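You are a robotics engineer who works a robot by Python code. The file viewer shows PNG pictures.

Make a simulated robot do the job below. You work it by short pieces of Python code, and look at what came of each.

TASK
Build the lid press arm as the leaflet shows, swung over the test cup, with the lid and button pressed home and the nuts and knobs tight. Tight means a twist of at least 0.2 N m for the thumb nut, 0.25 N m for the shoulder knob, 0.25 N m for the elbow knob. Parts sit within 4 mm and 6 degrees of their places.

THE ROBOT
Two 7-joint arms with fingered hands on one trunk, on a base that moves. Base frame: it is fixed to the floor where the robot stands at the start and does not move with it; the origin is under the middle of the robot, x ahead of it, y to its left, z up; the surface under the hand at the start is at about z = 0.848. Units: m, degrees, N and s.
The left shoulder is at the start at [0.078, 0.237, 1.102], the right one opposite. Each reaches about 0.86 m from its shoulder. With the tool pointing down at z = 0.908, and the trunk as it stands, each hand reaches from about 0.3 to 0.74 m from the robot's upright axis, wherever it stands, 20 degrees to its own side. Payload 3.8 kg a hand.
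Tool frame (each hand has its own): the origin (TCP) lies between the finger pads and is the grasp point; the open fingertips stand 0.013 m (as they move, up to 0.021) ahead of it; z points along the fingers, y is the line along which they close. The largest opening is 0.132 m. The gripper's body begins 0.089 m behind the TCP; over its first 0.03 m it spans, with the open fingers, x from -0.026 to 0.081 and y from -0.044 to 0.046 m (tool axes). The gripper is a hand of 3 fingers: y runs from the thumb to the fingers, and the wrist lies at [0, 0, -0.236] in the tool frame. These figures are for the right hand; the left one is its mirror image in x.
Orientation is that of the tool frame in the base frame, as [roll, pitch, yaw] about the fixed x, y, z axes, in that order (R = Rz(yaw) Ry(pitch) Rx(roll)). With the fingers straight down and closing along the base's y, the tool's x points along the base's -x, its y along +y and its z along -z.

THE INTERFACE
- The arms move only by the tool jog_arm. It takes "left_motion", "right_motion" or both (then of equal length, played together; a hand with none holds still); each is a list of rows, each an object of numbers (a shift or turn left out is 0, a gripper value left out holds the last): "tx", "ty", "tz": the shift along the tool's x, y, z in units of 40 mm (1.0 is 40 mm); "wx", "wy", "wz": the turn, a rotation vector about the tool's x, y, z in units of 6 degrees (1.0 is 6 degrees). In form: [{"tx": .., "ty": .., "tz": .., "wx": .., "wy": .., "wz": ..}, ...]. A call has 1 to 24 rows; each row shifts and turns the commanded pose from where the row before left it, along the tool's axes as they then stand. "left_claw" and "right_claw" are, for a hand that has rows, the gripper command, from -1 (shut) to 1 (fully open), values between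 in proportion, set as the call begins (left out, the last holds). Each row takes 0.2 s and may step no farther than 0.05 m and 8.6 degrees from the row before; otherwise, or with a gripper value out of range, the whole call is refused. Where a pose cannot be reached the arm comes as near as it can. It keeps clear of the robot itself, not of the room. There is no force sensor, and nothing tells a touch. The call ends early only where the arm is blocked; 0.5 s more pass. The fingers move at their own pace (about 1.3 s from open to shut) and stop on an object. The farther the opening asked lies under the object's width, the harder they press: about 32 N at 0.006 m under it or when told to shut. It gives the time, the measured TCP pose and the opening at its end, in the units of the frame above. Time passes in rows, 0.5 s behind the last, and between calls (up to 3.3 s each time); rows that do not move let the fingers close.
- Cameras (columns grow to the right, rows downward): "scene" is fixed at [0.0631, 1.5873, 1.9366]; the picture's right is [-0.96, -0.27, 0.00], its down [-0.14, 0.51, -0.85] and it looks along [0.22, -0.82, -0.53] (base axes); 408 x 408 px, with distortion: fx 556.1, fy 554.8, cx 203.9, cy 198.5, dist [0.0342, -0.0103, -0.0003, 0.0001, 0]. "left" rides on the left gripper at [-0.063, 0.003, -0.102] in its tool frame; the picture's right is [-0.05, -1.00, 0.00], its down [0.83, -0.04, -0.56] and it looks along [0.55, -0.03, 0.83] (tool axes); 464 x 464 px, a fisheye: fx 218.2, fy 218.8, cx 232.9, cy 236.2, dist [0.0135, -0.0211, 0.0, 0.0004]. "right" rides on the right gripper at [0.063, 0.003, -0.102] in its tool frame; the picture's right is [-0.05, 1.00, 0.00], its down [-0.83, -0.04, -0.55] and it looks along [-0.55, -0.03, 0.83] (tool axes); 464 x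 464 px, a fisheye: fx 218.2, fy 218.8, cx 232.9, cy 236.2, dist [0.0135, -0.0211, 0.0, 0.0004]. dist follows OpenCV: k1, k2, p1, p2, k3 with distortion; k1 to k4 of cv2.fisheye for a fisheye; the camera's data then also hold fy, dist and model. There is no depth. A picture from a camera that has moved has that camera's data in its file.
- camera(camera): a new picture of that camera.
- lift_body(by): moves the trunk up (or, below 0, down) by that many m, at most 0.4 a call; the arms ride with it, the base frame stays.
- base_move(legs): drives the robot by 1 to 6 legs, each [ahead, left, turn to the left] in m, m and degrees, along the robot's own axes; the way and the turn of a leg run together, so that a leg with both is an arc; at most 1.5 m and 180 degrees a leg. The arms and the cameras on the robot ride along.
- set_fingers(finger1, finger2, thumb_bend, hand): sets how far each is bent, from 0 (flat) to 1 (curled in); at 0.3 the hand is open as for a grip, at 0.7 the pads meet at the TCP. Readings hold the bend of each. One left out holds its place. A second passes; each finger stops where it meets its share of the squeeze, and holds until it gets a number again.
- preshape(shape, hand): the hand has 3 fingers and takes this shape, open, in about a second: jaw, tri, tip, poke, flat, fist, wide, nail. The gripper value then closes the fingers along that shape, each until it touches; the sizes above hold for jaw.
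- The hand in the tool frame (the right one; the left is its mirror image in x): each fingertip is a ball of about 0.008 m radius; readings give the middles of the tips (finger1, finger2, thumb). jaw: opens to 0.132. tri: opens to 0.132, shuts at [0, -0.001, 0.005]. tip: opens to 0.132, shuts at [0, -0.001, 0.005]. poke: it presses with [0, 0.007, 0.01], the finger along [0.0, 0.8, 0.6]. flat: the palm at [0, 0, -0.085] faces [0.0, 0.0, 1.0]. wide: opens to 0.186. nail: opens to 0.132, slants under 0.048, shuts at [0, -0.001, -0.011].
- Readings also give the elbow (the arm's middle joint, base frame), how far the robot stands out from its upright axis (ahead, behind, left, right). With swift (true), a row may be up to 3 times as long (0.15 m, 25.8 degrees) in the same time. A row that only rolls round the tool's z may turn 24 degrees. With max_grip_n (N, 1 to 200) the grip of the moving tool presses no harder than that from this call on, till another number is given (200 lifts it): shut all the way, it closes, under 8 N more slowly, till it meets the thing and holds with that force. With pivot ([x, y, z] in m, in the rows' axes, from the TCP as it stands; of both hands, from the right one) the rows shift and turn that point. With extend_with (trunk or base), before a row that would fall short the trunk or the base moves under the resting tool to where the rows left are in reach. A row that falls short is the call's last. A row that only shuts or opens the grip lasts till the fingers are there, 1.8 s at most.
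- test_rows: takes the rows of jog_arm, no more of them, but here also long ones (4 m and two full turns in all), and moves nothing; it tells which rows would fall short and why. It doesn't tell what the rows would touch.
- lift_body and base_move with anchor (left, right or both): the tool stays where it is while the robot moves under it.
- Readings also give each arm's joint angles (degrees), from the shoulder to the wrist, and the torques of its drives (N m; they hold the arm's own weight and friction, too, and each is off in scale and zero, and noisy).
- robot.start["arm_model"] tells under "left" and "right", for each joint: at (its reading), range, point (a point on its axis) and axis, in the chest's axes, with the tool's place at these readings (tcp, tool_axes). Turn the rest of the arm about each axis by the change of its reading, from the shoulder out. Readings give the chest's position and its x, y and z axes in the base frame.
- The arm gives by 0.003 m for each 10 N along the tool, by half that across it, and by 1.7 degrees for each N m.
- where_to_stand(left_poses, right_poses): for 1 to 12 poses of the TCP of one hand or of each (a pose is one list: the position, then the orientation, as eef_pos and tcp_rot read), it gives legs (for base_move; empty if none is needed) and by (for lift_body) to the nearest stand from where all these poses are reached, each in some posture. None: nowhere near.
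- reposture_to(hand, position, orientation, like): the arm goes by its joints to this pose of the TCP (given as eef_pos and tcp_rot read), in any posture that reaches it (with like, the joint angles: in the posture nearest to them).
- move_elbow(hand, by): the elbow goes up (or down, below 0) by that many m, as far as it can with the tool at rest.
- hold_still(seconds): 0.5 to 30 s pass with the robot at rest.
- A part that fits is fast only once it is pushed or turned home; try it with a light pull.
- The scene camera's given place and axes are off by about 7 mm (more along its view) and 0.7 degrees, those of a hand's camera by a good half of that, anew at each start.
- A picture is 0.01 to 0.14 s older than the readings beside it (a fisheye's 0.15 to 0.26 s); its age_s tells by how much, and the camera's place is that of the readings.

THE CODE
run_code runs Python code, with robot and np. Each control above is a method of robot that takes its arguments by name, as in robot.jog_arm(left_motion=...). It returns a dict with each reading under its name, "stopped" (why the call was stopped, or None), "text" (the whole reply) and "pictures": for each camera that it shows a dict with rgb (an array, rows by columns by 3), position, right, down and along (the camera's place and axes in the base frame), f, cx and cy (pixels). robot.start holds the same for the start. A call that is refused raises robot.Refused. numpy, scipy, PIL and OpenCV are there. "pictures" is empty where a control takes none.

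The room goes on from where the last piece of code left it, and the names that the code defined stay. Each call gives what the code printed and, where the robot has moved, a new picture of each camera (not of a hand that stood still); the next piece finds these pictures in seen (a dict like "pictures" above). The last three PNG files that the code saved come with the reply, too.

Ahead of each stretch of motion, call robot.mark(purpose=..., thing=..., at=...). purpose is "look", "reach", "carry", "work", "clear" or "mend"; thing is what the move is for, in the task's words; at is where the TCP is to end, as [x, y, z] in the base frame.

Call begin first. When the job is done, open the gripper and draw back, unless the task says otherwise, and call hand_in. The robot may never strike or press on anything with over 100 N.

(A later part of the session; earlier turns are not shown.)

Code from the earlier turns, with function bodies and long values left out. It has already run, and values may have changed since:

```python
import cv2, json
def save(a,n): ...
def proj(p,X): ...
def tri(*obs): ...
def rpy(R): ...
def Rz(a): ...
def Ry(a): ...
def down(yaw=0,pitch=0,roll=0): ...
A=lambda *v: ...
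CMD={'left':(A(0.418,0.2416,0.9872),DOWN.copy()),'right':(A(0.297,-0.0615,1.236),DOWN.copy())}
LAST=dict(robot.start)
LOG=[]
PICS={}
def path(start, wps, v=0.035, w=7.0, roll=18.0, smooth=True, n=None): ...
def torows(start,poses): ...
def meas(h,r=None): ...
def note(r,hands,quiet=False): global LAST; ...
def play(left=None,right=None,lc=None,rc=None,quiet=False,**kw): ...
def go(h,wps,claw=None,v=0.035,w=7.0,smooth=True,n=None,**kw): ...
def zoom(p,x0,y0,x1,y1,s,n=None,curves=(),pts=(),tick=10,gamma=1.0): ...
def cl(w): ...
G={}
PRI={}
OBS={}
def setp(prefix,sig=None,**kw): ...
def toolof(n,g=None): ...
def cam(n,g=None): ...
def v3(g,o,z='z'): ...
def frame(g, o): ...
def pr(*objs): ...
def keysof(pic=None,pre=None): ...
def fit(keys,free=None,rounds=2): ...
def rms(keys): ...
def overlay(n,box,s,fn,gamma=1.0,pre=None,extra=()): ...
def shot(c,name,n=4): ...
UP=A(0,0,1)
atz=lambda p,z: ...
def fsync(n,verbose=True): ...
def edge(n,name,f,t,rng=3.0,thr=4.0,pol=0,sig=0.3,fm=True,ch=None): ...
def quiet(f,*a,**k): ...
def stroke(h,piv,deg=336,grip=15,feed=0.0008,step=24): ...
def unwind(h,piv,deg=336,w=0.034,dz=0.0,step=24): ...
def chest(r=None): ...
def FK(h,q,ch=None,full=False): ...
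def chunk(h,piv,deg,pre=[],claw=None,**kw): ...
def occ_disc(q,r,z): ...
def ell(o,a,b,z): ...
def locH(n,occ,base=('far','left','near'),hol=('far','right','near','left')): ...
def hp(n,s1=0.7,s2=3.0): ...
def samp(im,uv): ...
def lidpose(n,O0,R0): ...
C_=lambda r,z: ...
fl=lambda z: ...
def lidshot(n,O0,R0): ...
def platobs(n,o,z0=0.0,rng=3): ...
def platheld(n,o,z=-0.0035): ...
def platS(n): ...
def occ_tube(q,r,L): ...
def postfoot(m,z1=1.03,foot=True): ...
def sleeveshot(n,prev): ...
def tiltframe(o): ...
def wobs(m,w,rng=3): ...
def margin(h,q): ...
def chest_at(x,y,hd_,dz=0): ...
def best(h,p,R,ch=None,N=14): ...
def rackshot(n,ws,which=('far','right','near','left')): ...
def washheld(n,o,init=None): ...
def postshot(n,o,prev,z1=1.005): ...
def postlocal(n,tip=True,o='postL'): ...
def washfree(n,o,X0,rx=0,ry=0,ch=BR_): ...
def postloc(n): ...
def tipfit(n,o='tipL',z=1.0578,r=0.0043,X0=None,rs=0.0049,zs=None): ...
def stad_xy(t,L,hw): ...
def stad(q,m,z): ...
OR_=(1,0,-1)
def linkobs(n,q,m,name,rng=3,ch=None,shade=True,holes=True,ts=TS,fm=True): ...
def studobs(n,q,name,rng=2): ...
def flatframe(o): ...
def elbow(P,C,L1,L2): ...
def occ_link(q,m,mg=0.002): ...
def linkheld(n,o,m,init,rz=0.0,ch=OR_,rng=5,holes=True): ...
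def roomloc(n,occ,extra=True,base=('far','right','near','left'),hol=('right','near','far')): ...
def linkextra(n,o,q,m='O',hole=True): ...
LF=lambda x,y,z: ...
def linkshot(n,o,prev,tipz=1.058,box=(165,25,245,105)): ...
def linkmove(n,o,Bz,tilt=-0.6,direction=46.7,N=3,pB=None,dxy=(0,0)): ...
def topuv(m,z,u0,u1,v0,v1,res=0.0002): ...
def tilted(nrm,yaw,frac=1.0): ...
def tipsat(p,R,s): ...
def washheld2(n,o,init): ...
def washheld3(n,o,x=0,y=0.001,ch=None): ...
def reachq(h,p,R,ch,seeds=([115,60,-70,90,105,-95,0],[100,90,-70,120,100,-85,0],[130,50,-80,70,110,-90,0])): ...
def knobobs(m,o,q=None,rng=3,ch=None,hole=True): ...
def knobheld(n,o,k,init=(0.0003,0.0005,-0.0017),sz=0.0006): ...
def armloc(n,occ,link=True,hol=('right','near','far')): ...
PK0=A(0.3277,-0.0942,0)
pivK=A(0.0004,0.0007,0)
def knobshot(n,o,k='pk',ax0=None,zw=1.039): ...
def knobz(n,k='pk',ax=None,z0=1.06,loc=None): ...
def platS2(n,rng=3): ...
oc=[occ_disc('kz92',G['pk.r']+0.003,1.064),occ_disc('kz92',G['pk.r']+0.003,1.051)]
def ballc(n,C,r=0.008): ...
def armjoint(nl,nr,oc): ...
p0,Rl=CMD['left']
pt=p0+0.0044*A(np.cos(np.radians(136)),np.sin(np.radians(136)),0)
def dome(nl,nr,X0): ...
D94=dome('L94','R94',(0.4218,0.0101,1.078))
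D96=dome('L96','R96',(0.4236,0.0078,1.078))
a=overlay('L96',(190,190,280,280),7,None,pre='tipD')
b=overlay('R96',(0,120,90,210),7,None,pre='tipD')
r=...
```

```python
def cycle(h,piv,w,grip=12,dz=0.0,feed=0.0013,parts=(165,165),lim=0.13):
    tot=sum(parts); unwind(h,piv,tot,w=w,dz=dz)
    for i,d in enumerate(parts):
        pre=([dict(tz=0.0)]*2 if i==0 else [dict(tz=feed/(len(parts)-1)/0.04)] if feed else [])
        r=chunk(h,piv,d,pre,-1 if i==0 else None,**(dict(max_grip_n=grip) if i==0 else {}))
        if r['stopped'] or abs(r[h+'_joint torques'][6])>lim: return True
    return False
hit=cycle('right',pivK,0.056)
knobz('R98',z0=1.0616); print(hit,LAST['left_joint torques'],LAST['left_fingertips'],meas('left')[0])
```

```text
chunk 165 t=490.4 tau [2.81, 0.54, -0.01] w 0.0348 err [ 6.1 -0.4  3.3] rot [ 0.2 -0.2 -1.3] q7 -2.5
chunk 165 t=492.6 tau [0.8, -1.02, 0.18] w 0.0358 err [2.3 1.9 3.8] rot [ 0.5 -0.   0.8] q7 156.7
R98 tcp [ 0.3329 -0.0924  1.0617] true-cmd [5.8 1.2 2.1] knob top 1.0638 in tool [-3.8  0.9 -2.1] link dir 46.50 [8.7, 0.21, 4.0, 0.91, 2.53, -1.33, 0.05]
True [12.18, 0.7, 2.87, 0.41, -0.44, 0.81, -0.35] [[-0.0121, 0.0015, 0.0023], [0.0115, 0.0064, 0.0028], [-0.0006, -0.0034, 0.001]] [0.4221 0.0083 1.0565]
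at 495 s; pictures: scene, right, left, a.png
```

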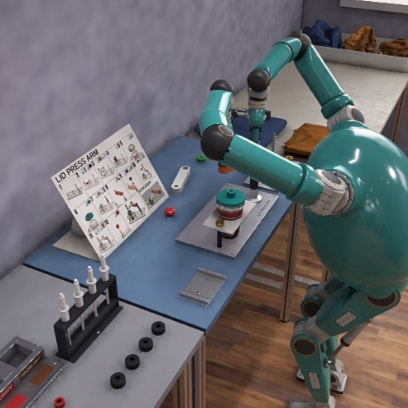

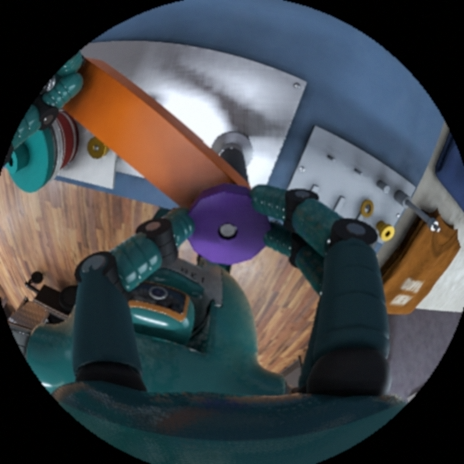

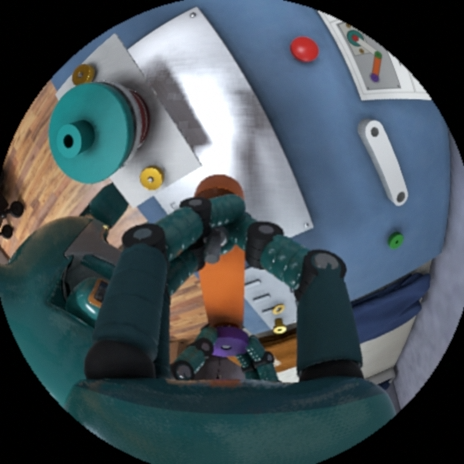

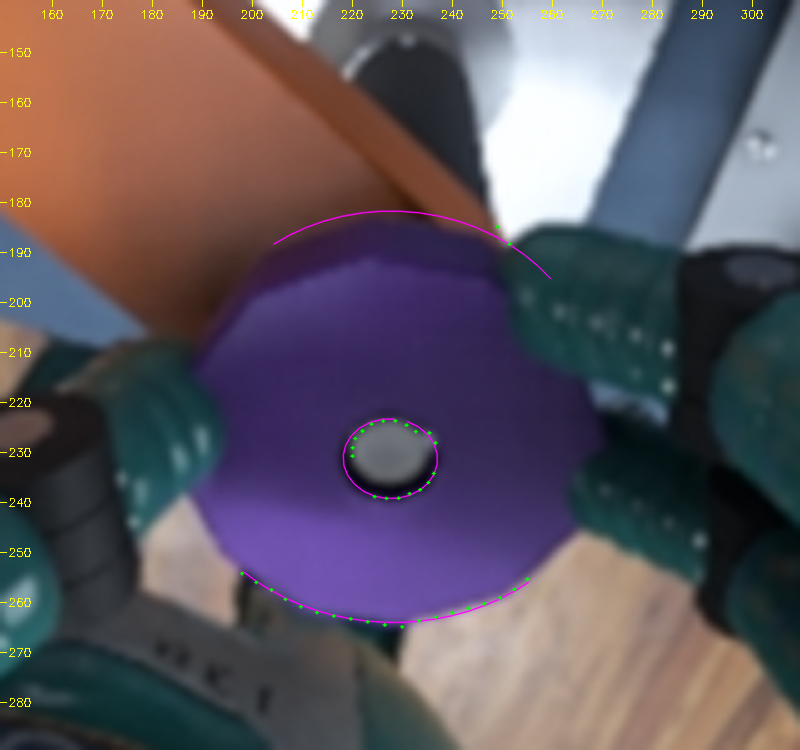

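```python
for r_,c_,_ in LOG[-9:]:
    print('t=%.1f'%r_['time_s'],r_['stopped'])
    for h in ('right','left'):
        print('  ',h,np.round((A(*r_[h+'_eef_pos'])-c_[h][0])*1e3,1),r_[h+'_width'],r_[h+'_joint angles'],r_[h+'_joint torques'],r_[h+'_fingertips'])
    print('  ',{k:r_[k] for k in r_ if 'chest' in k or 'trunk' in k or 'base' in k})
print(LOG[-3][0]['text'])
shot('left','L98'); shot('scene','S98')
zoom(PICS['L98'],150,160,300,390,4,'a.png'); zoom(PICS['S98'],190,90,300,210,8,'b.png')
```

```text
t=476.4 None
   right [ 0.9 -0.   1.2] 0.0557 [122.5, 55.1, -54.9, 119.5, 117.7, -104.5, -156.3] [11.87, 3.63, 5.63, -2.19, 0.04, -0.11, -0.02] [[0.012, 0.0362, 0.0047], [-0.0112, 0.0369, 0.0047], [-0.0003, -0.0373, 0.0044]]
   left [-0.9 -1.3 -1.5] 0.0141 [137.8, 51.5, -82.1, 100.3, -61.9, 91.8, 40.0] [15.14, 3.21, 5.41, -2.57, -0.02, -0.36, 0.21] [[-0.0123, 0.0148, 0.0061], [0.0122, 0.0172, 0.0058], [0.0013, -0.0175, 0.0054]]
   {'trunk travel left (down, up)': [-0.399, 0.083], 'chest position': [0.0229, 0.0055, 1.0996], 'chest axes': [[0.9104, -0.0763, -0.4066], [0.0835, 0.9965, -0.0001], [0.4052, -0.0338, 0.9136]]}
t=477.1 None
   right [ 0.9 -0.1  1.2] 0.0557 [122.5, 55.1, -54.9, 119.5, 117.7, -104.5, -156.3] [11.93, 3.71, 5.55, -2.31, 0.02, -0.1, -0.03] [[0.012, 0.0362, 0.0047], [-0.0112, 0.0369, 0.0047], [-0.0003, -0.0373, 0.0044]]
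   left [ 0.3  0.4 -1.9] 0.014 [137.9, 52.1, -81.9, 101.3, -61.8, 91.7, 40.6] [15.77, 3.2, 5.12, -2.02, 0.04, -0.07, 0.05] [[-0.0123, 0.0148, 0.0061], [0.0122, 0.0162, 0.0059], [0.0013, -0.0175, 0.0054]]
   {'trunk travel left (down, up)': [-0.399, 0.083], 'chest position': [0.023, 0.0054, 1.0996], 'chest axes': [[0.9104, -0.0763, -0.4066], [0.0835, 0.9965, 0.0], [0.4052, -0.034, 0.9136]]}
t=477.6 None
   right [ 0.9 -0.1  1.2] 0.0557 [122.5, 55.1, -54.9, 119.5, 117.7, -104.5, -156.3] [11.97, 3.64, 5.6, -2.28, 0.02, -0.08, -0.01] [[0.012, 0.0362, 0.0047], [-0.0112, 0.0369, 0.0047], [-0.0003, -0.0373, 0.0044]]
   left [ 0.3  0.4 -1.9] 0.014 [137.9, 52.1, -82.0, 101.3, -61.7, 91.7, 40.6] [15.21, 2.72, 5.42, -2.17, 0.1, -0.08, 0.0] [[-0.0123, 0.0148, 0.0061], [0.0122, 0.0162, 0.0059], [0.0013, -0.0175, 0.0054]]
   {'trunk travel left (down, up)': [-0.399, 0.083], 'chest position': [0.023, 0.0054, 1.0996], 'chest axes': [[0.9104, -0.0763, -0.4066], [0.0835, 0.9965, 0.0], [0.4052, -0.0339, 0.9136]]}
t=482.3 None
   right [ 0.5  0.2 -0.6] 0.0406 [155.2, 62.2, -96.3, 120.4, 129.8, -80.0, 157.8] [10.4, 1.54, 4.75, -3.76, -0.16, -0.1, 0.04] [[0.0123, 0.0287, 0.0046], [-0.0117, 0.0269, 0.0047], [-0.0008, -0.0288, 0.0042]]
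   left [ 0.2  0.6 -2.4] 0.0141 [137.8, 52.1, -82.0, 101.3, -61.8, 91.7, 40.6] [15.61, 2.64, 5.25, -2.47, 0.0, -0.1, 0.01] [[-0.0123, 0.0148, 0.0061], [0.0122, 0.0162, 0.0059], [0.0013, -0.0175, 0.0054]]
   {'trunk travel left (down, up)': [-0.399, 0.083], 'chest position': [0.0229, 0.0054, 1.0995], 'chest axes': [[0.9104, -0.0763, -0.4065], [0.0835, 0.9965, 0.0], [0.4051, -0.0339, 0.9136]]}
t=482.8 None
   right [ 0.5  0.2 -0.6] 0.0406 [155.2, 62.2, -96.2, 120.4, 129.8, -80.0, 157.6] [9.86, 2.03, 5.0, -3.79, -0.13, -0.09, -0.06] [[0.0123, 0.0287, 0.0046], [-0.0117, 0.0269, 0.0047], [-0.0008, -0.0288, 0.0042]]
   left [ 0.2  0.6 -2.4] 0.0141 [137.8, 52.1, -82.0, 101.3, -61.8, 91.7, 40.5] [15.06, 3.32, 5.26, -2.4, -0.09, -0.15, 0.05] [[-0.0123, 0.0148, 0.0061], [0.0122, 0.0162, 0.0059], [0.0013, -0.0175, 0.0054]]
   {'trunk travel left (down, up)': [-0.399, 0.083], 'chest position': [0.0229, 0.0054, 1.0995], 'chest axes': [[0.9104, -0.0763, -0.4066], [0.0835, 0.9965, 0.0], [0.4052, -0.0339, 0.9136]]}
t=487.3 None
   right [1.  0.2 0.3] 0.0557 [123.5, 55.7, -56.3, 119.6, 117.9, -103.4, -157.4] [11.53, 4.1, 5.69, -2.07, -0.07, -0.1, 0.0] [[0.0124, 0.036, 0.0052], [-0.012, 0.0363, 0.0049], [0.0005, -0.0375, 0.0039]]
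   left [ 0.3  0.6 -2.4] 0.0136 [137.8, 52.1, -81.9, 101.3, -61.7, 91.7, 40.5] [15.52, 3.07, 5.3, -2.58, -0.13, -0.22, 0.06] [[-0.0127, 0.0099, 0.0035], [0.0127, 0.0173, 0.0075], [0.0004, -0.0164, 0.0047]]
   {'trunk travel left (down, up)': [-0.399, 0.083], 'chest position': [0.0221, 0.0046, 1.099], 'chest axes': [[0.9102, -0.0763, -0.4072], [0.0835, 0.9965, 0.0], [0.4057, -0.034, 0.9134]]}
t=490.4 None
   right [ 6.1 -0.4  3.3] 0.0348 [145.0, 62.5, -83.5, 119.4, 125.5, -87.1, -2.5] [8.45, -1.03, 4.41, 0.7, 2.81, 0.54, -0.01] [[0.0113, 0.0274, 0.005], [-0.0123, 0.0211, 0.0036], [-0.0002, -0.0253, 0.0025]]
   left [-0.2 -0.8 -1.6] 0.0093 [137.7, 52.1, -81.9, 101.3, -61.8, 91.6, 40.5] [14.93, 2.77, 4.98, -1.83, 0.06, -0.19, -0.01] [[-0.012, 0.0112, 0.005], [0.012, 0.0111, 0.0057], [-0.0001, -0.0133, 0.0024]]
   {'trunk travel left (down, up)': [-0.399, 0.083], 'chest position': [0.0226, 0.0041, 1.0995], 'chest axes': [[0.9104, -0.0762, -0.4067], [0.0836, 0.9965, 0.0003], [0.4052, -0.0343, 0.9136]]}
t=492.6 None
   right [2.3 1.9 3.8] 0.0358 [153.7, 62.4, -94.4, 119.9, 129.3, -80.8, 156.7] [7.83, 0.87, 2.81, -0.56, 0.8, -1.02, 0.18] [[0.0114, 0.0232, 0.0045], [-0.0119, 0.0262, 0.0048], [0.0002, -0.0251, 0.0045]]
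   left [-1.4 -0.9  1.9] 0.0 [137.2, 52.7, -81.3, 100.8, -60.6, 91.2, 40.0] [11.69, 0.53, 2.65, 0.02, -0.48, 0.54, -0.14] [[-0.0124, 0.0033, 0.0027], [0.0115, 0.0064, 0.0028], [-0.0006, -0.0034, 0.001]]
   {'trunk travel left (down, up)': [-0.399, 0.083], 'chest position': [0.0231, 0.0047, 1.1], 'chest axes': [[0.9108, -0.0762, -0.4057], [0.0831, 0.9965, -0.0004], [0.4043, -0.0333, 0.914]]}
t=493.3 None
   right [6.6 1.9 1.3] 0.0342 [153.7, 62.3, -94.9, 119.8, 129.0, -80.5, 158.1] [8.7, 0.21, 4.0, 0.91, 2.53, -1.33, 0.05] [[0.0125, 0.021, 0.0036], [-0.0119, 0.0262, 0.0048], [0.0001, -0.0241, 0.0028]]
   left [-0.1 -1.4  1. ] 0.0 [137.1, 52.9, -81.2, 100.7, -60.4, 91.1, 39.9] [12.18, 0.7, 2.87, 0.41, -0.44, 0.81, -0.35] [[-0.0121, 0.0015, 0.0023], [0.0115, 0.0064, 0.0028], [-0.0006, -0.0034, 0.001]]
   {'trunk travel left (down, up)': [-0.399, 0.083], 'chest position': [0.0236, 0.0057, 1.1002], 'chest axes': [[0.9104, -0.0765, -0.4065], [0.0835, 0.9965, -0.0005], [0.4052, -0.0334, 0.9136]]}
time_s: 490.4
left_eef_pos: [0.422, 0.0089, 1.0539]
left_tcp_rot: [179.9, 0.2, -133.4]
left_width: 0.0093
left_shape: jaw
left_bend: [0.68, 0.68, 0.67]
left_fingertips: [[-0.012, 0.0112, 0.005], [0.012, 0.0111, 0.0057], [-0.0001, -0.0133, 0.0024]]
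left_joint angles: [137.7, 52.1, -81.9, 101.3, -61.8, 91.6, 40.5]
left_joint torques: [14.93, 2.77, 4.98, -1.83, 0.06, -0.19, -0.01]
left_elbow: [0.3631, 0.302, 1.2656]
right_eef_pos: [0.3341, -0.0953, 1.0642]
right_tcp_rot: [179.8, 0.2, 174.2]
right_width: 0.0348
right_shape: jaw
right_bend: [0.59, 0.63, 0.59]
right_fingertips: [[0.0113, 0.0274, 0.005], [-0.0123, 0.0211, 0.0036], [-0.0002, -0.0253, 0.0025]]
right_joint angles: [145.0, 62.5, -83.5, 119.4, 125.5, -87.1, -2.5]
right_joint torques: [8.45, -1.03, 4.41, 0.7, 2.81, 0.54, -0.01]
right_elbow: [0.2646, -0.3886, 1.3015]
right joints allow a turn about the tool's z of: [190.0, -180.0]
trunk travel left (down, up): [-0.399, 0.083]
robot x, y, heading: [-0.0109, 0.0119, -4.6]
stands out: [0.492, 0.28, 0.381, 0.432]
chest position: [0.0226, 0.0041, 1.0995]
chest axes: [[0.9104, -0.0762, -0.4067], [0.0836, 0.9965, 0.0003], [0.4052, -0.0343, 0.9136]]
at 500 s; pictures: a.png, b.png
```

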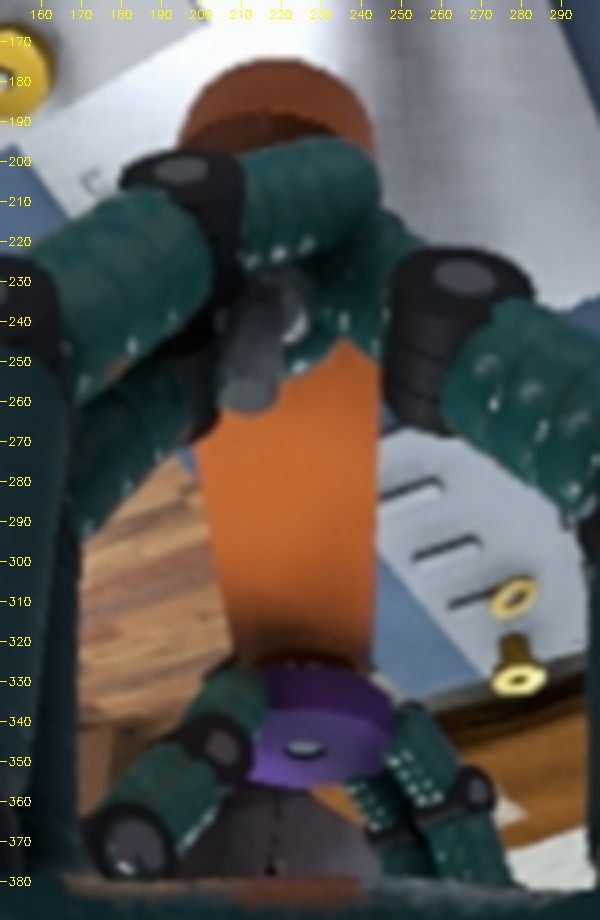

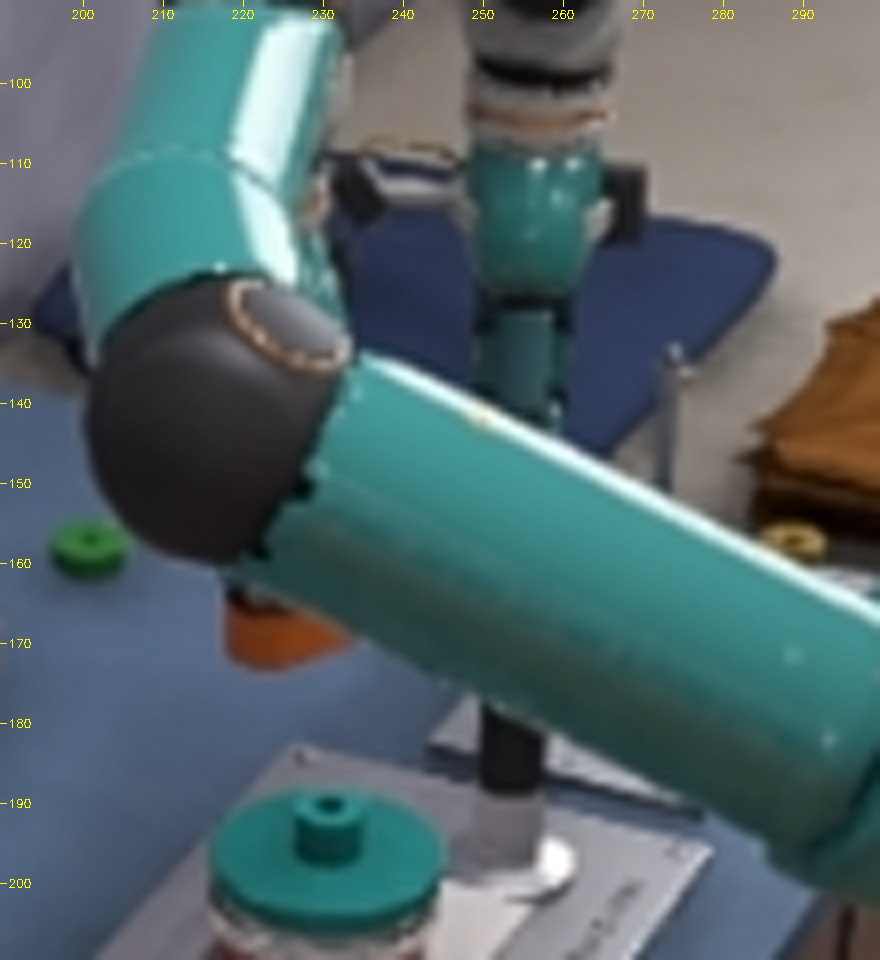

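```python
shot('right','R99'); 
for h in ('right','left'): print(h,np.round((meas(h)[0]-CMD[h][0])*1e3,1),LAST[h+'_joint torques'],LAST[h+'_fingertips'],LAST['chest position'])
save(np.hstack([zoom(PICS['R97'],30,20,330,290,2.2),zoom(PICS['R99'],30,20,330,290,2.2)]),'a.png')
save(np.hstack([zoom(PICS['L96'],130,0,430,390,2.2),zoom(PICS['L98'],130,0,430,390,2.2)]),'b.png')
for n in ('L96','L98'):
    c=cam(n); print(n,toolof(n)[0].round(4))
```

```text
right [6.6 1.9 1.3] [8.7, 0.21, 4.0, 0.91, 2.53, -1.33, 0.05] [[0.0125, 0.021, 0.0036], [-0.0119, 0.0262, 0.0048], [0.0001, -0.0241, 0.0028]] [0.0236, 0.0057, 1.1002]
left [-0.1 -1.4  1. ] [12.18, 0.7, 2.87, 0.41, -0.44, 0.81, -0.35] [[-0.0121, 0.0015, 0.0023], [0.0115, 0.0064, 0.0028], [-0.0006, -0.0034, 0.001]] [0.0236, 0.0057, 1.1002]
L96 [0.4227 0.0089 1.0546]
L98 [0.4222 0.0082 1.056 ]
at 505 s; pictures: a.png, b.png
```

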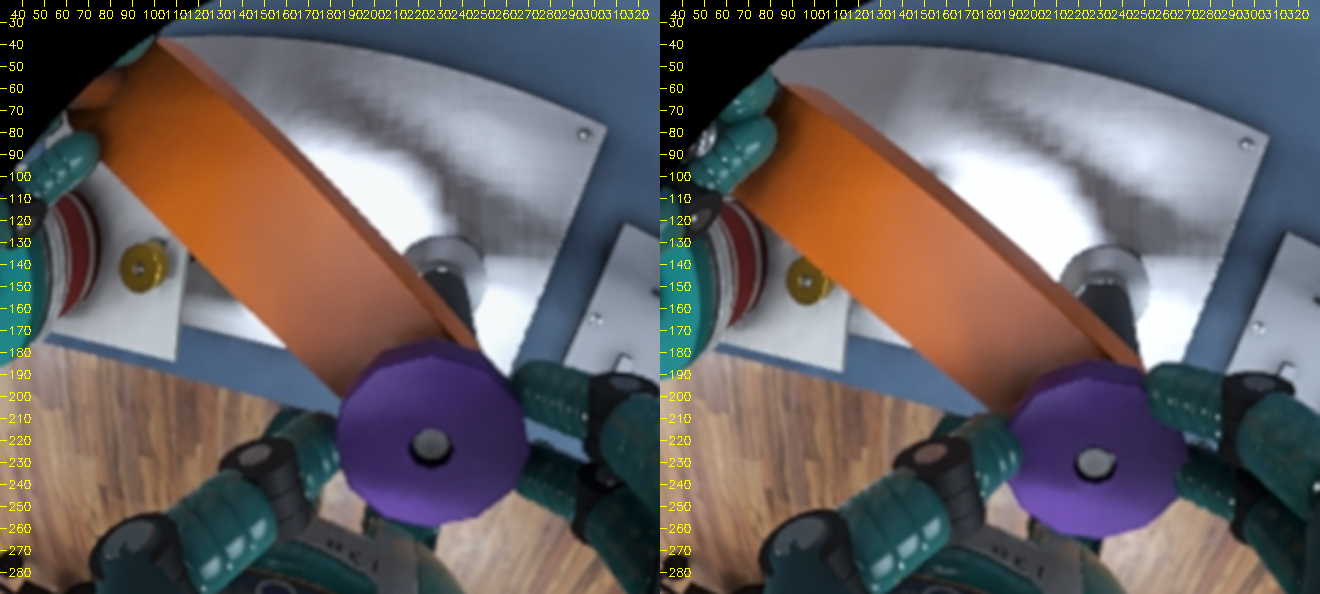

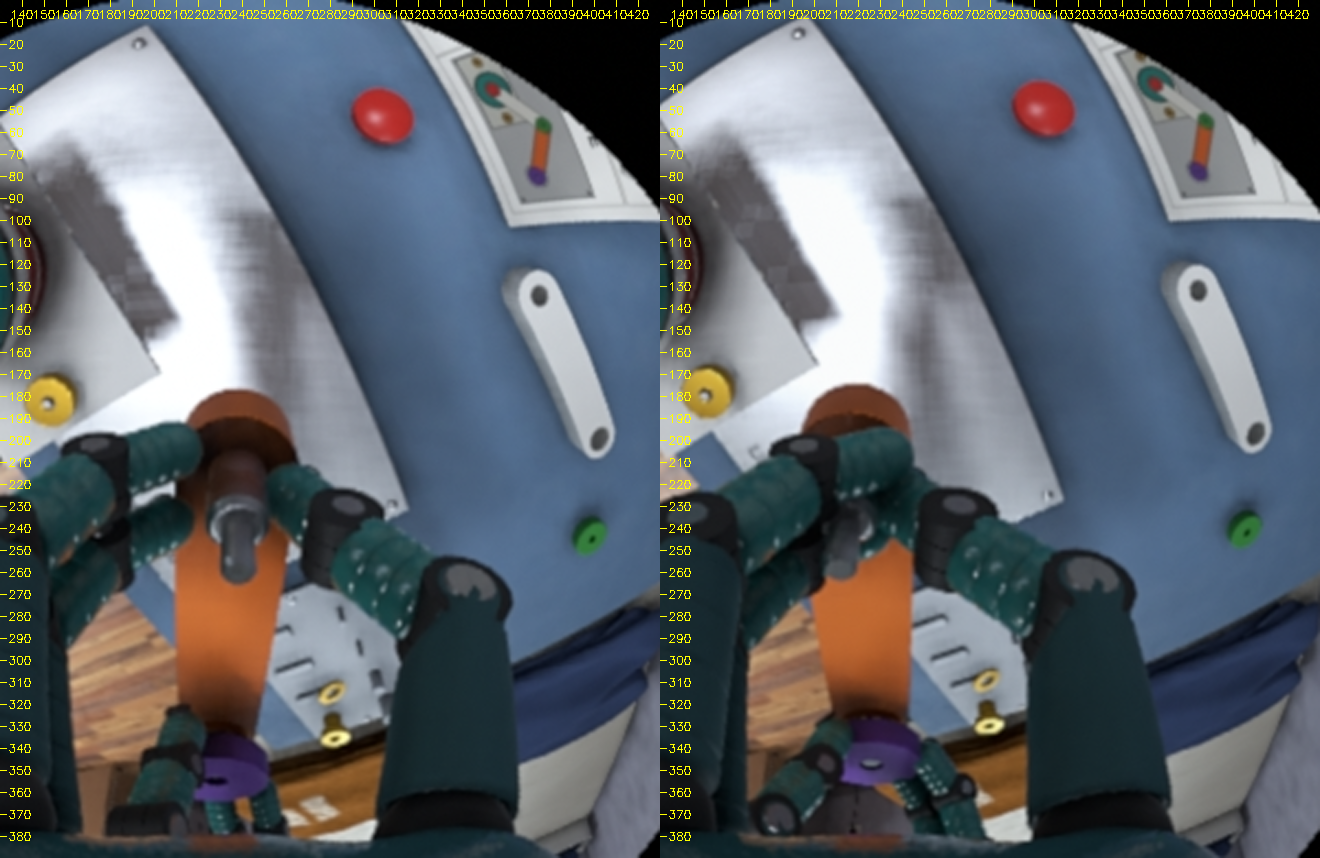

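```python
def wrench(h,r,tau0,full=True):
    P,M,pts,axs=FK(h,r[h+'_joint angles'],chest(r),True)
    J=np.array([np.r_[np.cross(a,P-p),a] for p,a in zip(pts,axs)]); d=-(np.array(r[h+'_joint torques'])-np.array(tau0)); w=1/A(0.4,0.4,0.3,0.3,0.08,0.1,0.05)
    if not full: J=J[:,:3]
    x=np.linalg.lstsq(J*w[:,None],d*w,rcond=None)[0]; return x,d-J@x
for h,t0 in (('right',[10.1,1.8,4.85,-3.75,-0.13,-0.08,0.02]),('left',[15.35,3.0,5.28,-2.45,-0.05,-0.14,0.03])):
    for r_ in (LOG[-1][0],[l[0] for l in LOG if abs(l[0]['time_s']-492.6)<0.05][0]):
        x,res=wrench(h,r_,t0); print(h,'F',x[:3].round(1),'M',x[3:].round(2),'res',res.round(2))
        x,res=wrench(h,r_,t0,False); print('   F only',x.round(1),res.round(2))
for h in ('right','left'):
    P,M,pts,axs=FK(h,LAST[h+'_joint angles'],chest(),True); print(h,np.round(pts,3).tolist())
save(cv2.resize(PICS['S98']['rgb'][20:220,180:380],None,fx=5,fy=5,interpolation=cv2.INTER_CUBIC),'a.png')
```

```text
right F [12.8  2.5  4.1] M [0.06 0.12 0.03] res [-0.04  0.    0.03  0.   -0.   -0.    0.  ]
   F only [12.3  2.7  4. ] [-0.13  0.1  -0.03 -0.11  0.01  0.   -0.03]
right F [5.9 3.3 7.5] M [-0.06  0.3   0.16] res [-0.02  0.    0.01  0.   -0.   -0.    0.  ]
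   F only [4.8 3.  7.2] [-0.14 -0.08 -0.01 -0.17  0.01 -0.01 -0.16]
left F [ 3.3 -1.1  9.4] M [-0.64  0.99  0.37] res [ 0.44  0.06 -0.35  0.    0.01 -0.02 -0.  ]
   F only [-0.1 -3.2  9.1] [-0.6   1.82 -0.89 -1.45  0.22 -0.16  0.38]
left F [ 2.2  0.3 10.2] M [-0.72  0.8   0.17] res [ 0.5   0.07 -0.39  0.    0.01 -0.03 -0.  ]
   F only [-0.6 -2.1 10.1] [-0.39  1.65 -0.79 -1.09  0.18 -0.15  0.17]
right [[0.027, -0.169, 1.092], [0.046, -0.228, 1.122], [0.101, -0.281, 1.182], [0.248, -0.379, 1.326], [0.291, -0.289, 1.329], [0.333, -0.093, 1.297], [0.333, -0.093, 1.242]]
left [[0.056, 0.177, 1.092], [0.088, 0.234, 1.117], [0.168, 0.264, 1.161], [0.365, 0.307, 1.267], [0.403, 0.216, 1.285], [0.429, 0.016, 1.293], [0.427, 0.014, 1.238]]
at 505 s; pictures: a.png
```

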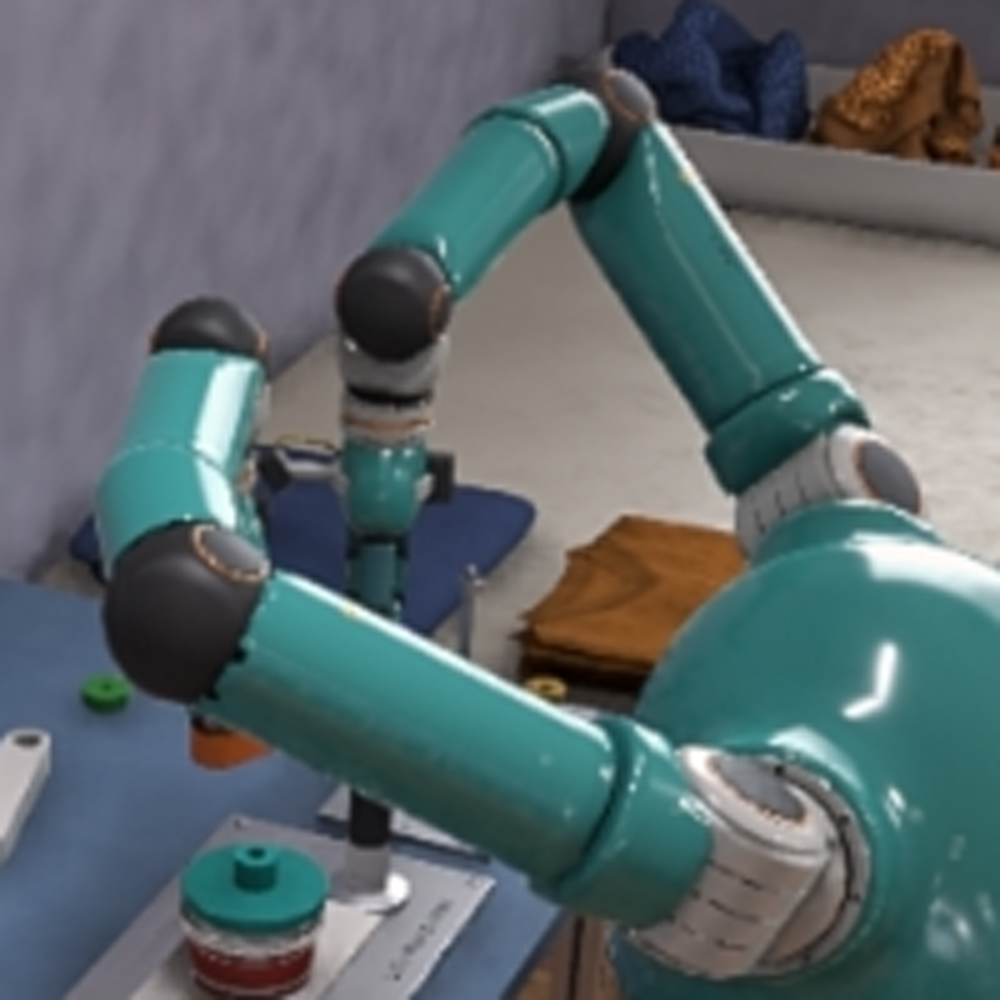

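```python
oc2=[occ_disc('kz92',G['pk.r']+0.003,1.062),occ_disc('kz92',G['pk.r']+0.003,1.049)]
quiet(armloc,'R99',oc2,link=False); rms(keysof('R99')); pr('pR99')
quiet(armloc,'L98',[],link=False,hol=('right','far')); rms(keysof('L98')); pr('pL98')
p,T_=toolof('R99'); print(p.round(4),rpy(T_)); tp=[p+T_@A(*t) for t in PICS['R99']['tips']]; print(np.round(tp,4))
t=np.linspace(0,2*np.pi,13)
def ring(C,r): t=np.linspace(0,2*np.pi,60); return C+r*np.c_[np.cos(t),np.sin(t),0*t]
cv_=lambda n:[proj(cam(n),ring(atz(PK0,z),0.0236)) for z in (1.0616,1.0496)]+[proj(cam(n),ring(atz(PK0,1.0616),0.005))]+[ballc(n,C) for C in tp]
zoom(PICS['R99'],150,160,310,290,6,'a.png',cv_('R99'))
zoom(PICS['L98'],170,310,280,385,9,'b.png',cv_('L98'))
```

```text
R99/base_far 44 0.13; R99/base_right 47 0.18; R99/base_near 8 0.37; R99/holS_right 22 0.35; R99/holS_near 26 0.50; R99/holS_far 5 0.67; R99/rack_far 40 0.08; R99/rack_left 31 0.17
pR99 tx=0.1(0.3) ty=-1.0(0.3) tz=0.4(0.1) rx=-2.6(1.1) ry=3.4(1.2) rz=-0.6(0.4)
L98/base_far 59 0.27; L98/base_right 12 0.27; L98/base_near 5 0.25; L98/base_left 28 0.08; L98/holS_right 45 0.15; L98/holS_far 39 0.77
pL98 tx=1.8(0.2) ty=0.3(0.2) tz=0.7(0.2) rx=0.9(0.8) ry=-0.8(1.1) rz=1.8(0.8)
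[ 0.3331 -0.0925  1.0618] [-179.5729    0.1494    9.4506]
[[ 0.3489 -0.1112  1.058 ]
 [ 0.3257 -0.1203  1.0568]
 [ 0.3293 -0.0687  1.0591]]
at 505 s; pictures: a.png, b.png
```

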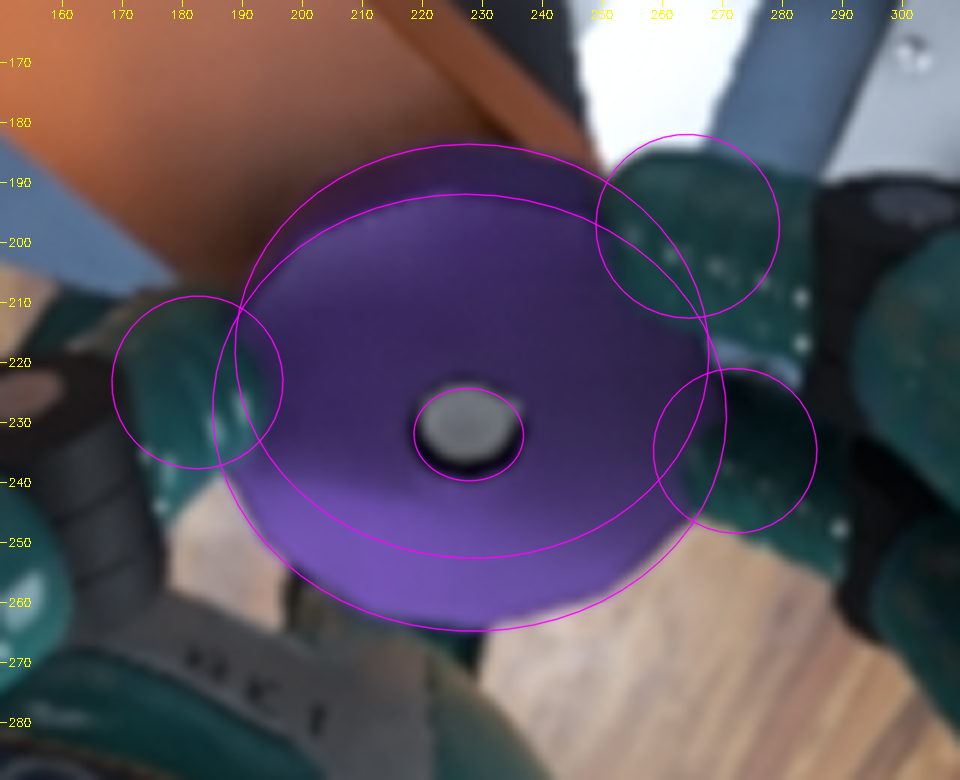

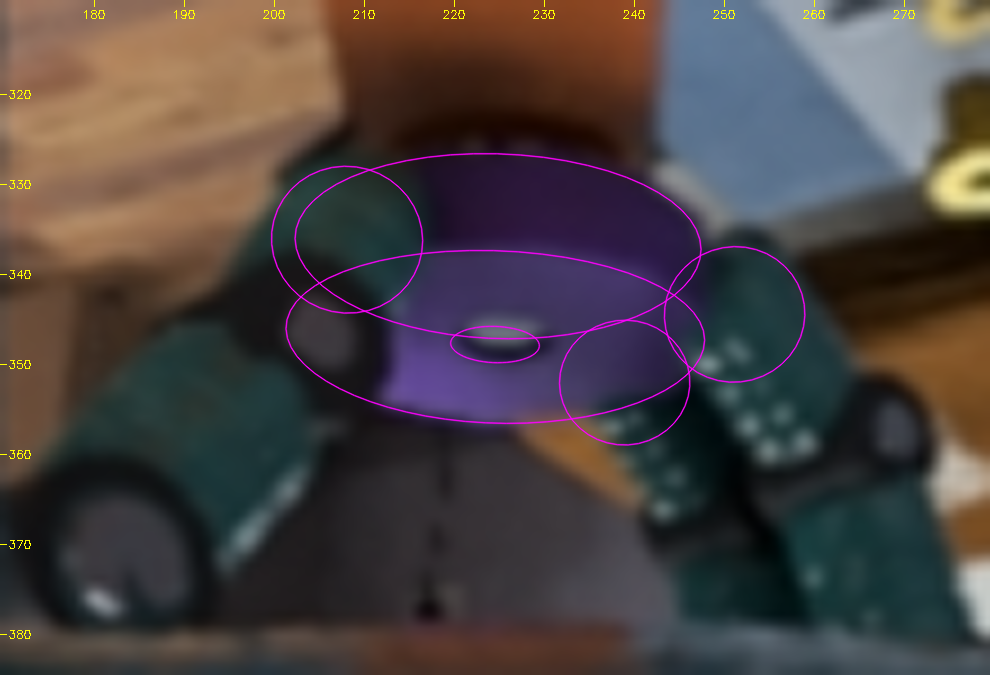

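```python
pl,Rl=CMD['left']; pr_,Rr_=CMD['right']
robot.mark(purpose='mend',thing='shoulder knob and elbow stud (let go after the fingers wedged)',at=[float(v) for v in pl+A(0,0,0.008)])
L_=[(pl,Rl)]*3+[(pl+A(0,0,0.004),Rl),(pl+A(0,0,0.008),Rl)]
R_=[(pr_,Rr_)]*3+[(pr_+A(0,0,0.001),Rr_),(pr_+A(0,0,0.002),Rr_)]
r=play(left=L_,right=R_,lc=cl(0.046),rc=cl(0.058))
shot('left','L100'); shot('right','R100')
for h in ('right','left'): print(h,np.round((meas(h)[0]-CMD[h][0])*1e3,1),LAST[h+'_joint torques'],LAST[h+'_fingertips'],LAST['chest position'])
```

```text
left t=507.0 pos [0.4213 0.0098 1.0622] err mm [-0.9  0.1 -1.3] rot err [ 0.4 -0.1 -0.3] w 0.047 q [138.3, 52.1, -81.5, 100.6, -61.2, 92.5, 40.3] tau [15.19, 2.42, 5.07, -2.8, -0.02, -0.07, 0.01]
right t=507.0 pos [ 0.3274 -0.0939  1.0616] err mm [ 0.3 -0.3 -0. ] rot err [ 0.2  0.2 -0.6] w 0.0578 q [153.8, 62.4, -94.7, 120.2, 129.3, -80.8, 158.2] tau [10.42, 2.24, 5.01, -3.62, 0.05, -0.1, -0.06]
right [ 0.4 -0.2  0.1] [10.09, 1.88, 5.05, -3.5, 0.01, -0.06, -0.01] [[0.0113, 0.0375, 0.0061], [-0.0122, 0.037, 0.0052], [-0.0002, -0.0381, 0.0041]] [0.0225, 0.0055, 1.0993]
left [-0.8  0.1 -1.5] [14.44, 2.95, 4.92, -2.26, 0.0, -0.12, 0.03] [[-0.0123, 0.0311, 0.0049], [0.012, 0.0309, 0.0046], [-0.0006, -0.0319, 0.004]] [0.0225, 0.0055, 1.0993]
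at 508 s; pictures: scene, right, left
```

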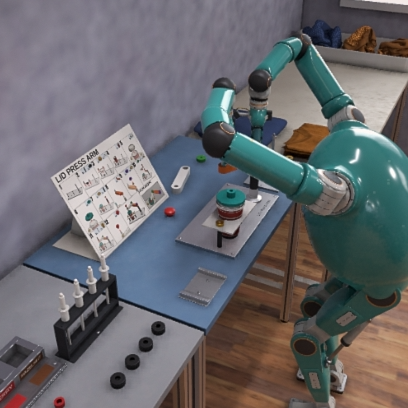

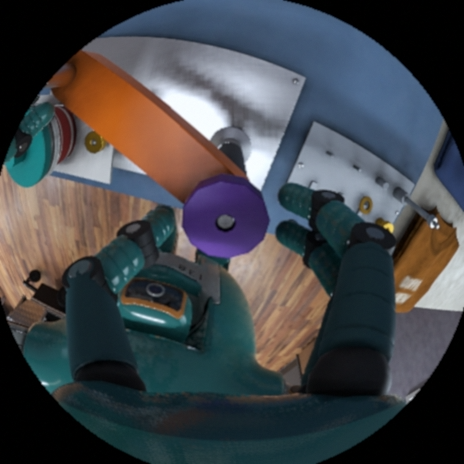

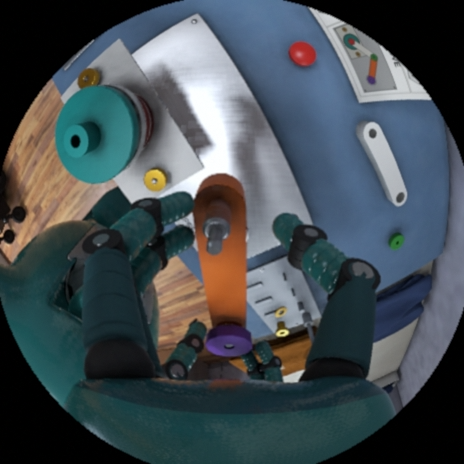

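```python
G['olS.a']=np.radians(50.5); PRI['olS.a']=(np.radians(50.5),0.05); G['olS.rx']=0; G['olS.ry']=0.02; print({k:PRI[k] for k in PRI if k.startswith('olS')})
armloc('L100',[],hol=('right','far')); overlay('L100',(160,150,300,370),4,'b.png')
knobz('R101',z0=1.0616)
overlay('R101',(30,20,300,280),3.5,'c.png',pre='olS'); pr('olS')
print(toolof('L100')[0].round(4),CMD['left'][0].round(4))
```

```text
{'olS.x': (np.float64(0.3285), 0.002), 'olS.y': (np.float64(-0.0947), 0.002), 'olS.z': (1.0388, 0.0005), 'olS.a': (np.float64(0.8813912722571364), 0.05), 'olS.rx': (0.0, 0.02), 'olS.ry': (0.02, 0.03)}
L100/base_far 58 0.15; L100/base_right 19 0.37; L100/base_left 31 0.07; L100/holS_right 33 0.30; L100/holS_far 42 0.82; L100/rack_far 29 0.29; L100/rack_left 24 0.33
L100/olS_t 48 0.45; L100/olS_b 8 0.27; L100/olS_sb 15 0.93; L100/olS_s1 4 1.03; L100/olS_s-1 5 0.26
olS x=326.8(0.2) y=-95.0(0.2) z=1038.1(0.3) a=898.9(1.4) rx=-7.1(4.6) ry=-9.1(3.7)
dir 51.51 elbow [0.4144 0.0152 1.0394]
R101 tcp [ 0.328  -0.0945  1.0617] true-cmd [ 0.9 -1.   0.1] knob top 1.0617 in tool [-0.2 -0.5 -0. ] link dir 51.60 [10.09, 1.88, 5.05, -3.5, 0.01, -0.06, -0.01]
olS x=327.5(0.3) y=-93.2(0.3) z=1038.3(0.4) a=900.6(1.7) rx=-11.5(3.8) ry=9.9(4.4)
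[0.4221 0.0095 1.0632] [0.4222 0.0097 1.0635]
at 508 s; pictures: b.png, a.png, c.png
```

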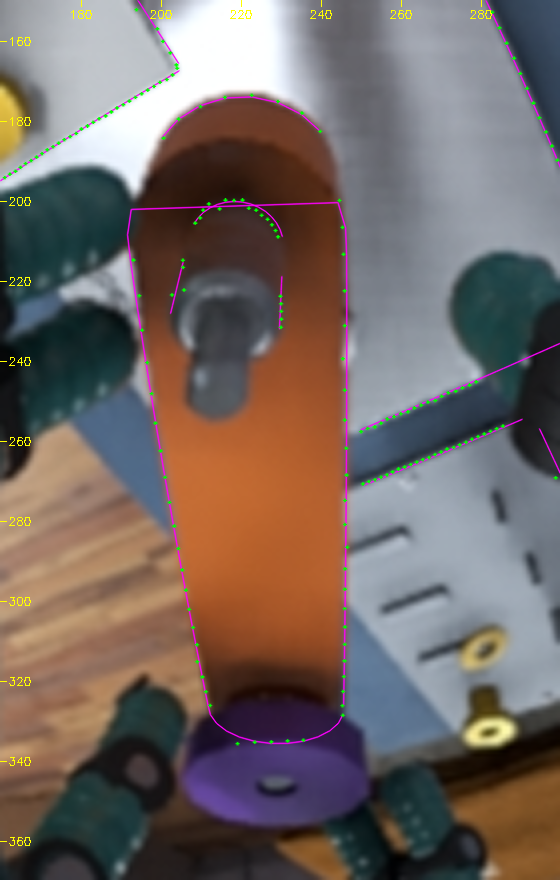

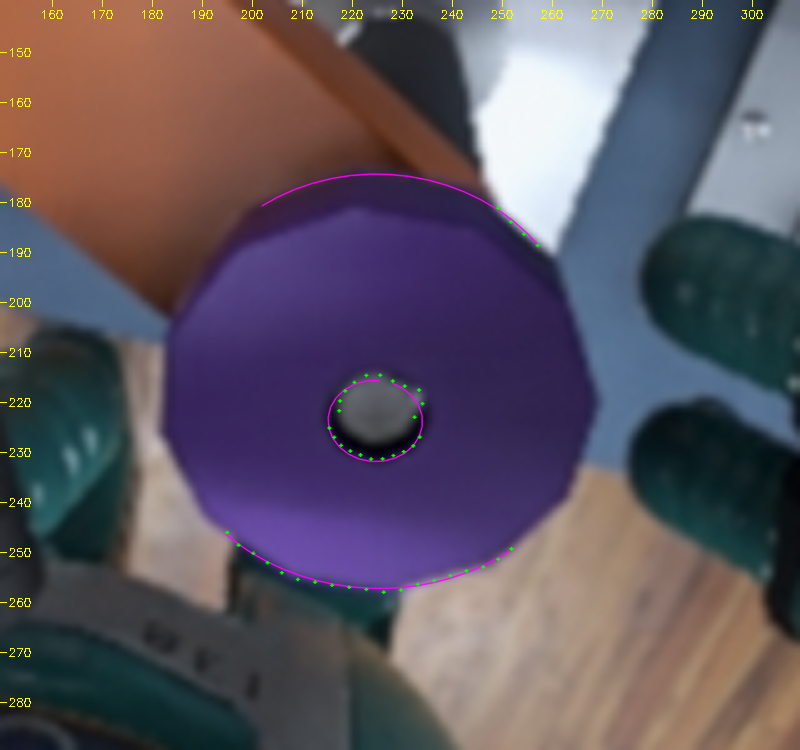

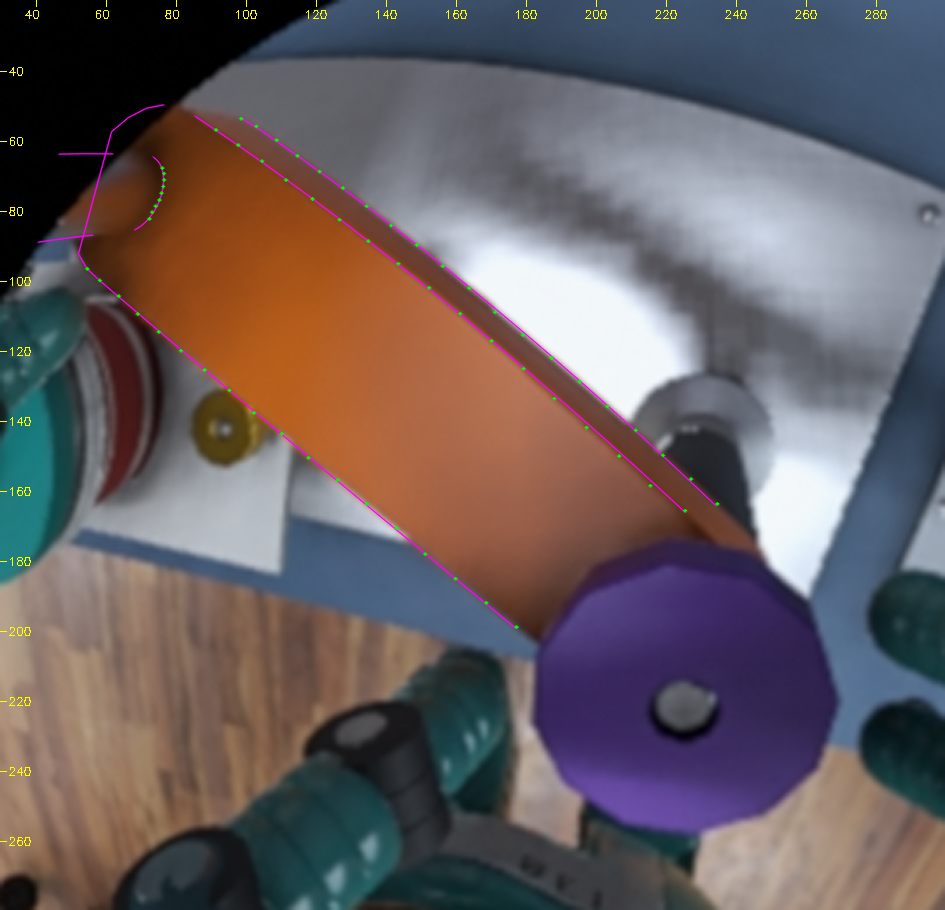

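```python
fsync('L100'); 
PO=A(0.3271,-0.0945,0); aL=51.55; rad=0.131
offL=toolof('L100')[1].T@CMD['left'][1]     # true -> command orientation offset
def lpose(a,z=1.0325,rad=0.131): return (atz(PO+rad*A(np.cos(np.radians(a)),np.sin(np.radians(a)),0),z),down(a)@offL)
pL,RL=lpose(aL); print(pL.round(4),rpy(RL),rpy(CMD['left'][1]))
psL=path(CMD['left'],[(atz(pL,1.060),RL,0.004),(pL,RL,0.005)],n=17); rowsL=torows(CMD['left'],psL)
rowsR=[dict(tz=-0.002/0.04)]+[dict(wz=-330/14/6)]*14+[dict(tz=0.0015/0.04)]*2
print(robot.test_rows(left_motion=rowsL,right_motion=rowsR)['text'])
# the stroke with the left hand at its final place
sw=[lpose(46.45)]
rl=torows(CMD['left'],[(pL,RL)]+sw)+[dict(tz=0.0)]*8; rr=[dict(wz=-165/6)]*2+[dict(wz=330/8/6)]*8
print(robot.test_rows(left_motion=rl,right_motion=rr)['text'])
```

```text
sync L100 true-cmd [-0.12 -0.26 -0.37] [ 0.2  -0.17 -0.39]
[0.4086 0.0081 1.0325] [-179.9875   -0.2659 -128.0636] [-180.    0. -133.]
every row is in reach
left fingertips at the last pose, as now bent (base frame): [[0.391, 0.036, 1.027], [0.376, 0.017, 1.027], [0.433, -0.012, 1.027]]
right fingertips at the last pose, as now bent (base frame): [[0.326, -0.132, 1.054], [0.304, -0.124, 1.056], [0.341, -0.058, 1.056]]
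every row is in reach
left fingertips at the last pose, as now bent (base frame): [[0.403, 0.03, 1.026], [0.386, 0.013, 1.026], [0.44, -0.022, 1.027]]
right fingertips at the last pose, as now bent (base frame): [[0.346, -0.128, 1.055], [0.322, -0.132, 1.056], [0.321, -0.056, 1.057]]
at 508 s; pictures: scene
```

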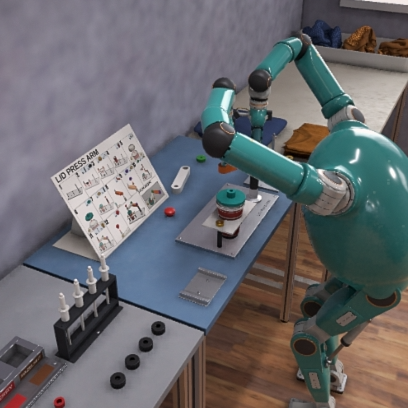

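```python
def lpose(a,z=1.0325,rad=0.127,lean=15): return (atz(PO+rad*A(np.cos(np.radians(a)),np.sin(np.radians(a)),0),z),Rz(a)@Ry(lean)@Rz(-a)@down(a)@offL)
pL,RL=lpose(aL); print(pL.round(4),rpy(RL))
psL=path(CMD['left'],[(atz(lpose(aL,rad=0.136)[0],1.060),lpose(aL,lean=10)[1],0.004),(pL,RL,0.005)],n=17); rowsL=torows(CMD['left'],psL)
rowsR=[dict(tz=-0.002/0.04)]+[dict(wz=-330/14/6)]*14+[dict(tz=0.0015/0.04)]*2
t1=robot.test_rows(left_motion=rowsL,right_motion=rowsR)['text']; print(t1)
if 'every row is in reach' in t1:
    robot.mark(purpose='mend',thing='orange link (hold it by its sides)',at=[float(v) for v in pL])
    r=robot.jog_arm(left_motion=rowsL,right_motion=rowsR,left_claw=float(cl(0.056)),pivot=[float(pivK[0]),float(pivK[1]),0.0])
    CMD['left']=psL[-1]
    p,R=CMD['right']; pv=A(pivK[0],pivK[1],0); c_=p+R@pv+R@A(0,0,0.001); R=R@Rz(-330); CMD['right']=(c_-R@pv,R)
    note(r,['left','right']); print(r['stopped'],r['chest position'])
    shot('left','L102'); shot('right','R102')
    armloc('L102',[],hol=('right','far')); overlay('L102',(140,130,330,370),4,'b.png')
    p,T_=toolof('L102'); print(p.round(4),CMD['left'][0].round(4)); O,M=frame(G,'olS'); print('tips in link frame',[ (M.T@(p+T_@A(*t)-O)*1e3).round(1) for t in LAST['left_fingertips']])
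```

```text
[0.4061 0.005  1.0325] [ 179.9088  -15.2656 -128.0495]
every row is in reach
left fingertips at the last pose, as now bent (base frame): [[0.388, 0.032, 1.023], [0.373, 0.014, 1.03], [0.43, -0.016, 1.027]]
right fingertips at the last pose, as now bent (base frame): [[0.326, -0.132, 1.054], [0.304, -0.124, 1.056], [0.341, -0.058, 1.056]]
left t=511.3 pos [0.3929 0.0087 0.9941] err mm [-13.2   3.7 -38.4] rot err [ 0.2  0.1 -0.2] w 0.0561 q [127.6, 59.4, -81.1, 110.3, -58.6, 77.7, 43.2] tau [14.54, 2.4, 5.88, -1.86, 0.14, -0.3, 0.01]
right t=511.3 pos [ 0.3286 -0.0928  1.0604] err mm [ 1.1  0.6 -0.2] rot err [ 0.   0.3 -0.7] w 0.0578 q [122.3, 54.8, -54.3, 119.4, 117.7, -105.0, -156.2] tau [12.21, 3.44, 5.44, -2.1, 0.04, -0.04, 0.03]
None [0.0225, 0.0056, 1.0977]
L102/base_far 43 0.25; L102/base_right 12 0.21; L102/base_near 16 0.17; L102/holS_right 35 0.33; L102/holS_far 23 0.53; L102/rack_far 12 0.12
L102/olS_t 29 0.52; L102/olS_b 9 0.50; L102/olS_n 3 0.94; L102/olS_sb 9 0.43; L102/olS_s1 8 0.25; L102/olS_s-1 8 0.30
olS x=328.9(0.1) y=-93.9(0.1) z=1037.9(0.2) a=914.7(1.2) rx=-3.2(2.2) ry=-0.7(1.7)
dir 52.41 elbow [0.4148 0.0176 1.0379]
[0.3945 0.0091 0.9934] [0.4061 0.005  1.0325]
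tips in link frame [array([132.7,  45.6, -51.8]), array([109. ,  47.7, -45.4]), array([120. , -26.3, -48.4])]
at 512 s; pictures: scene, right, left, b.png
```

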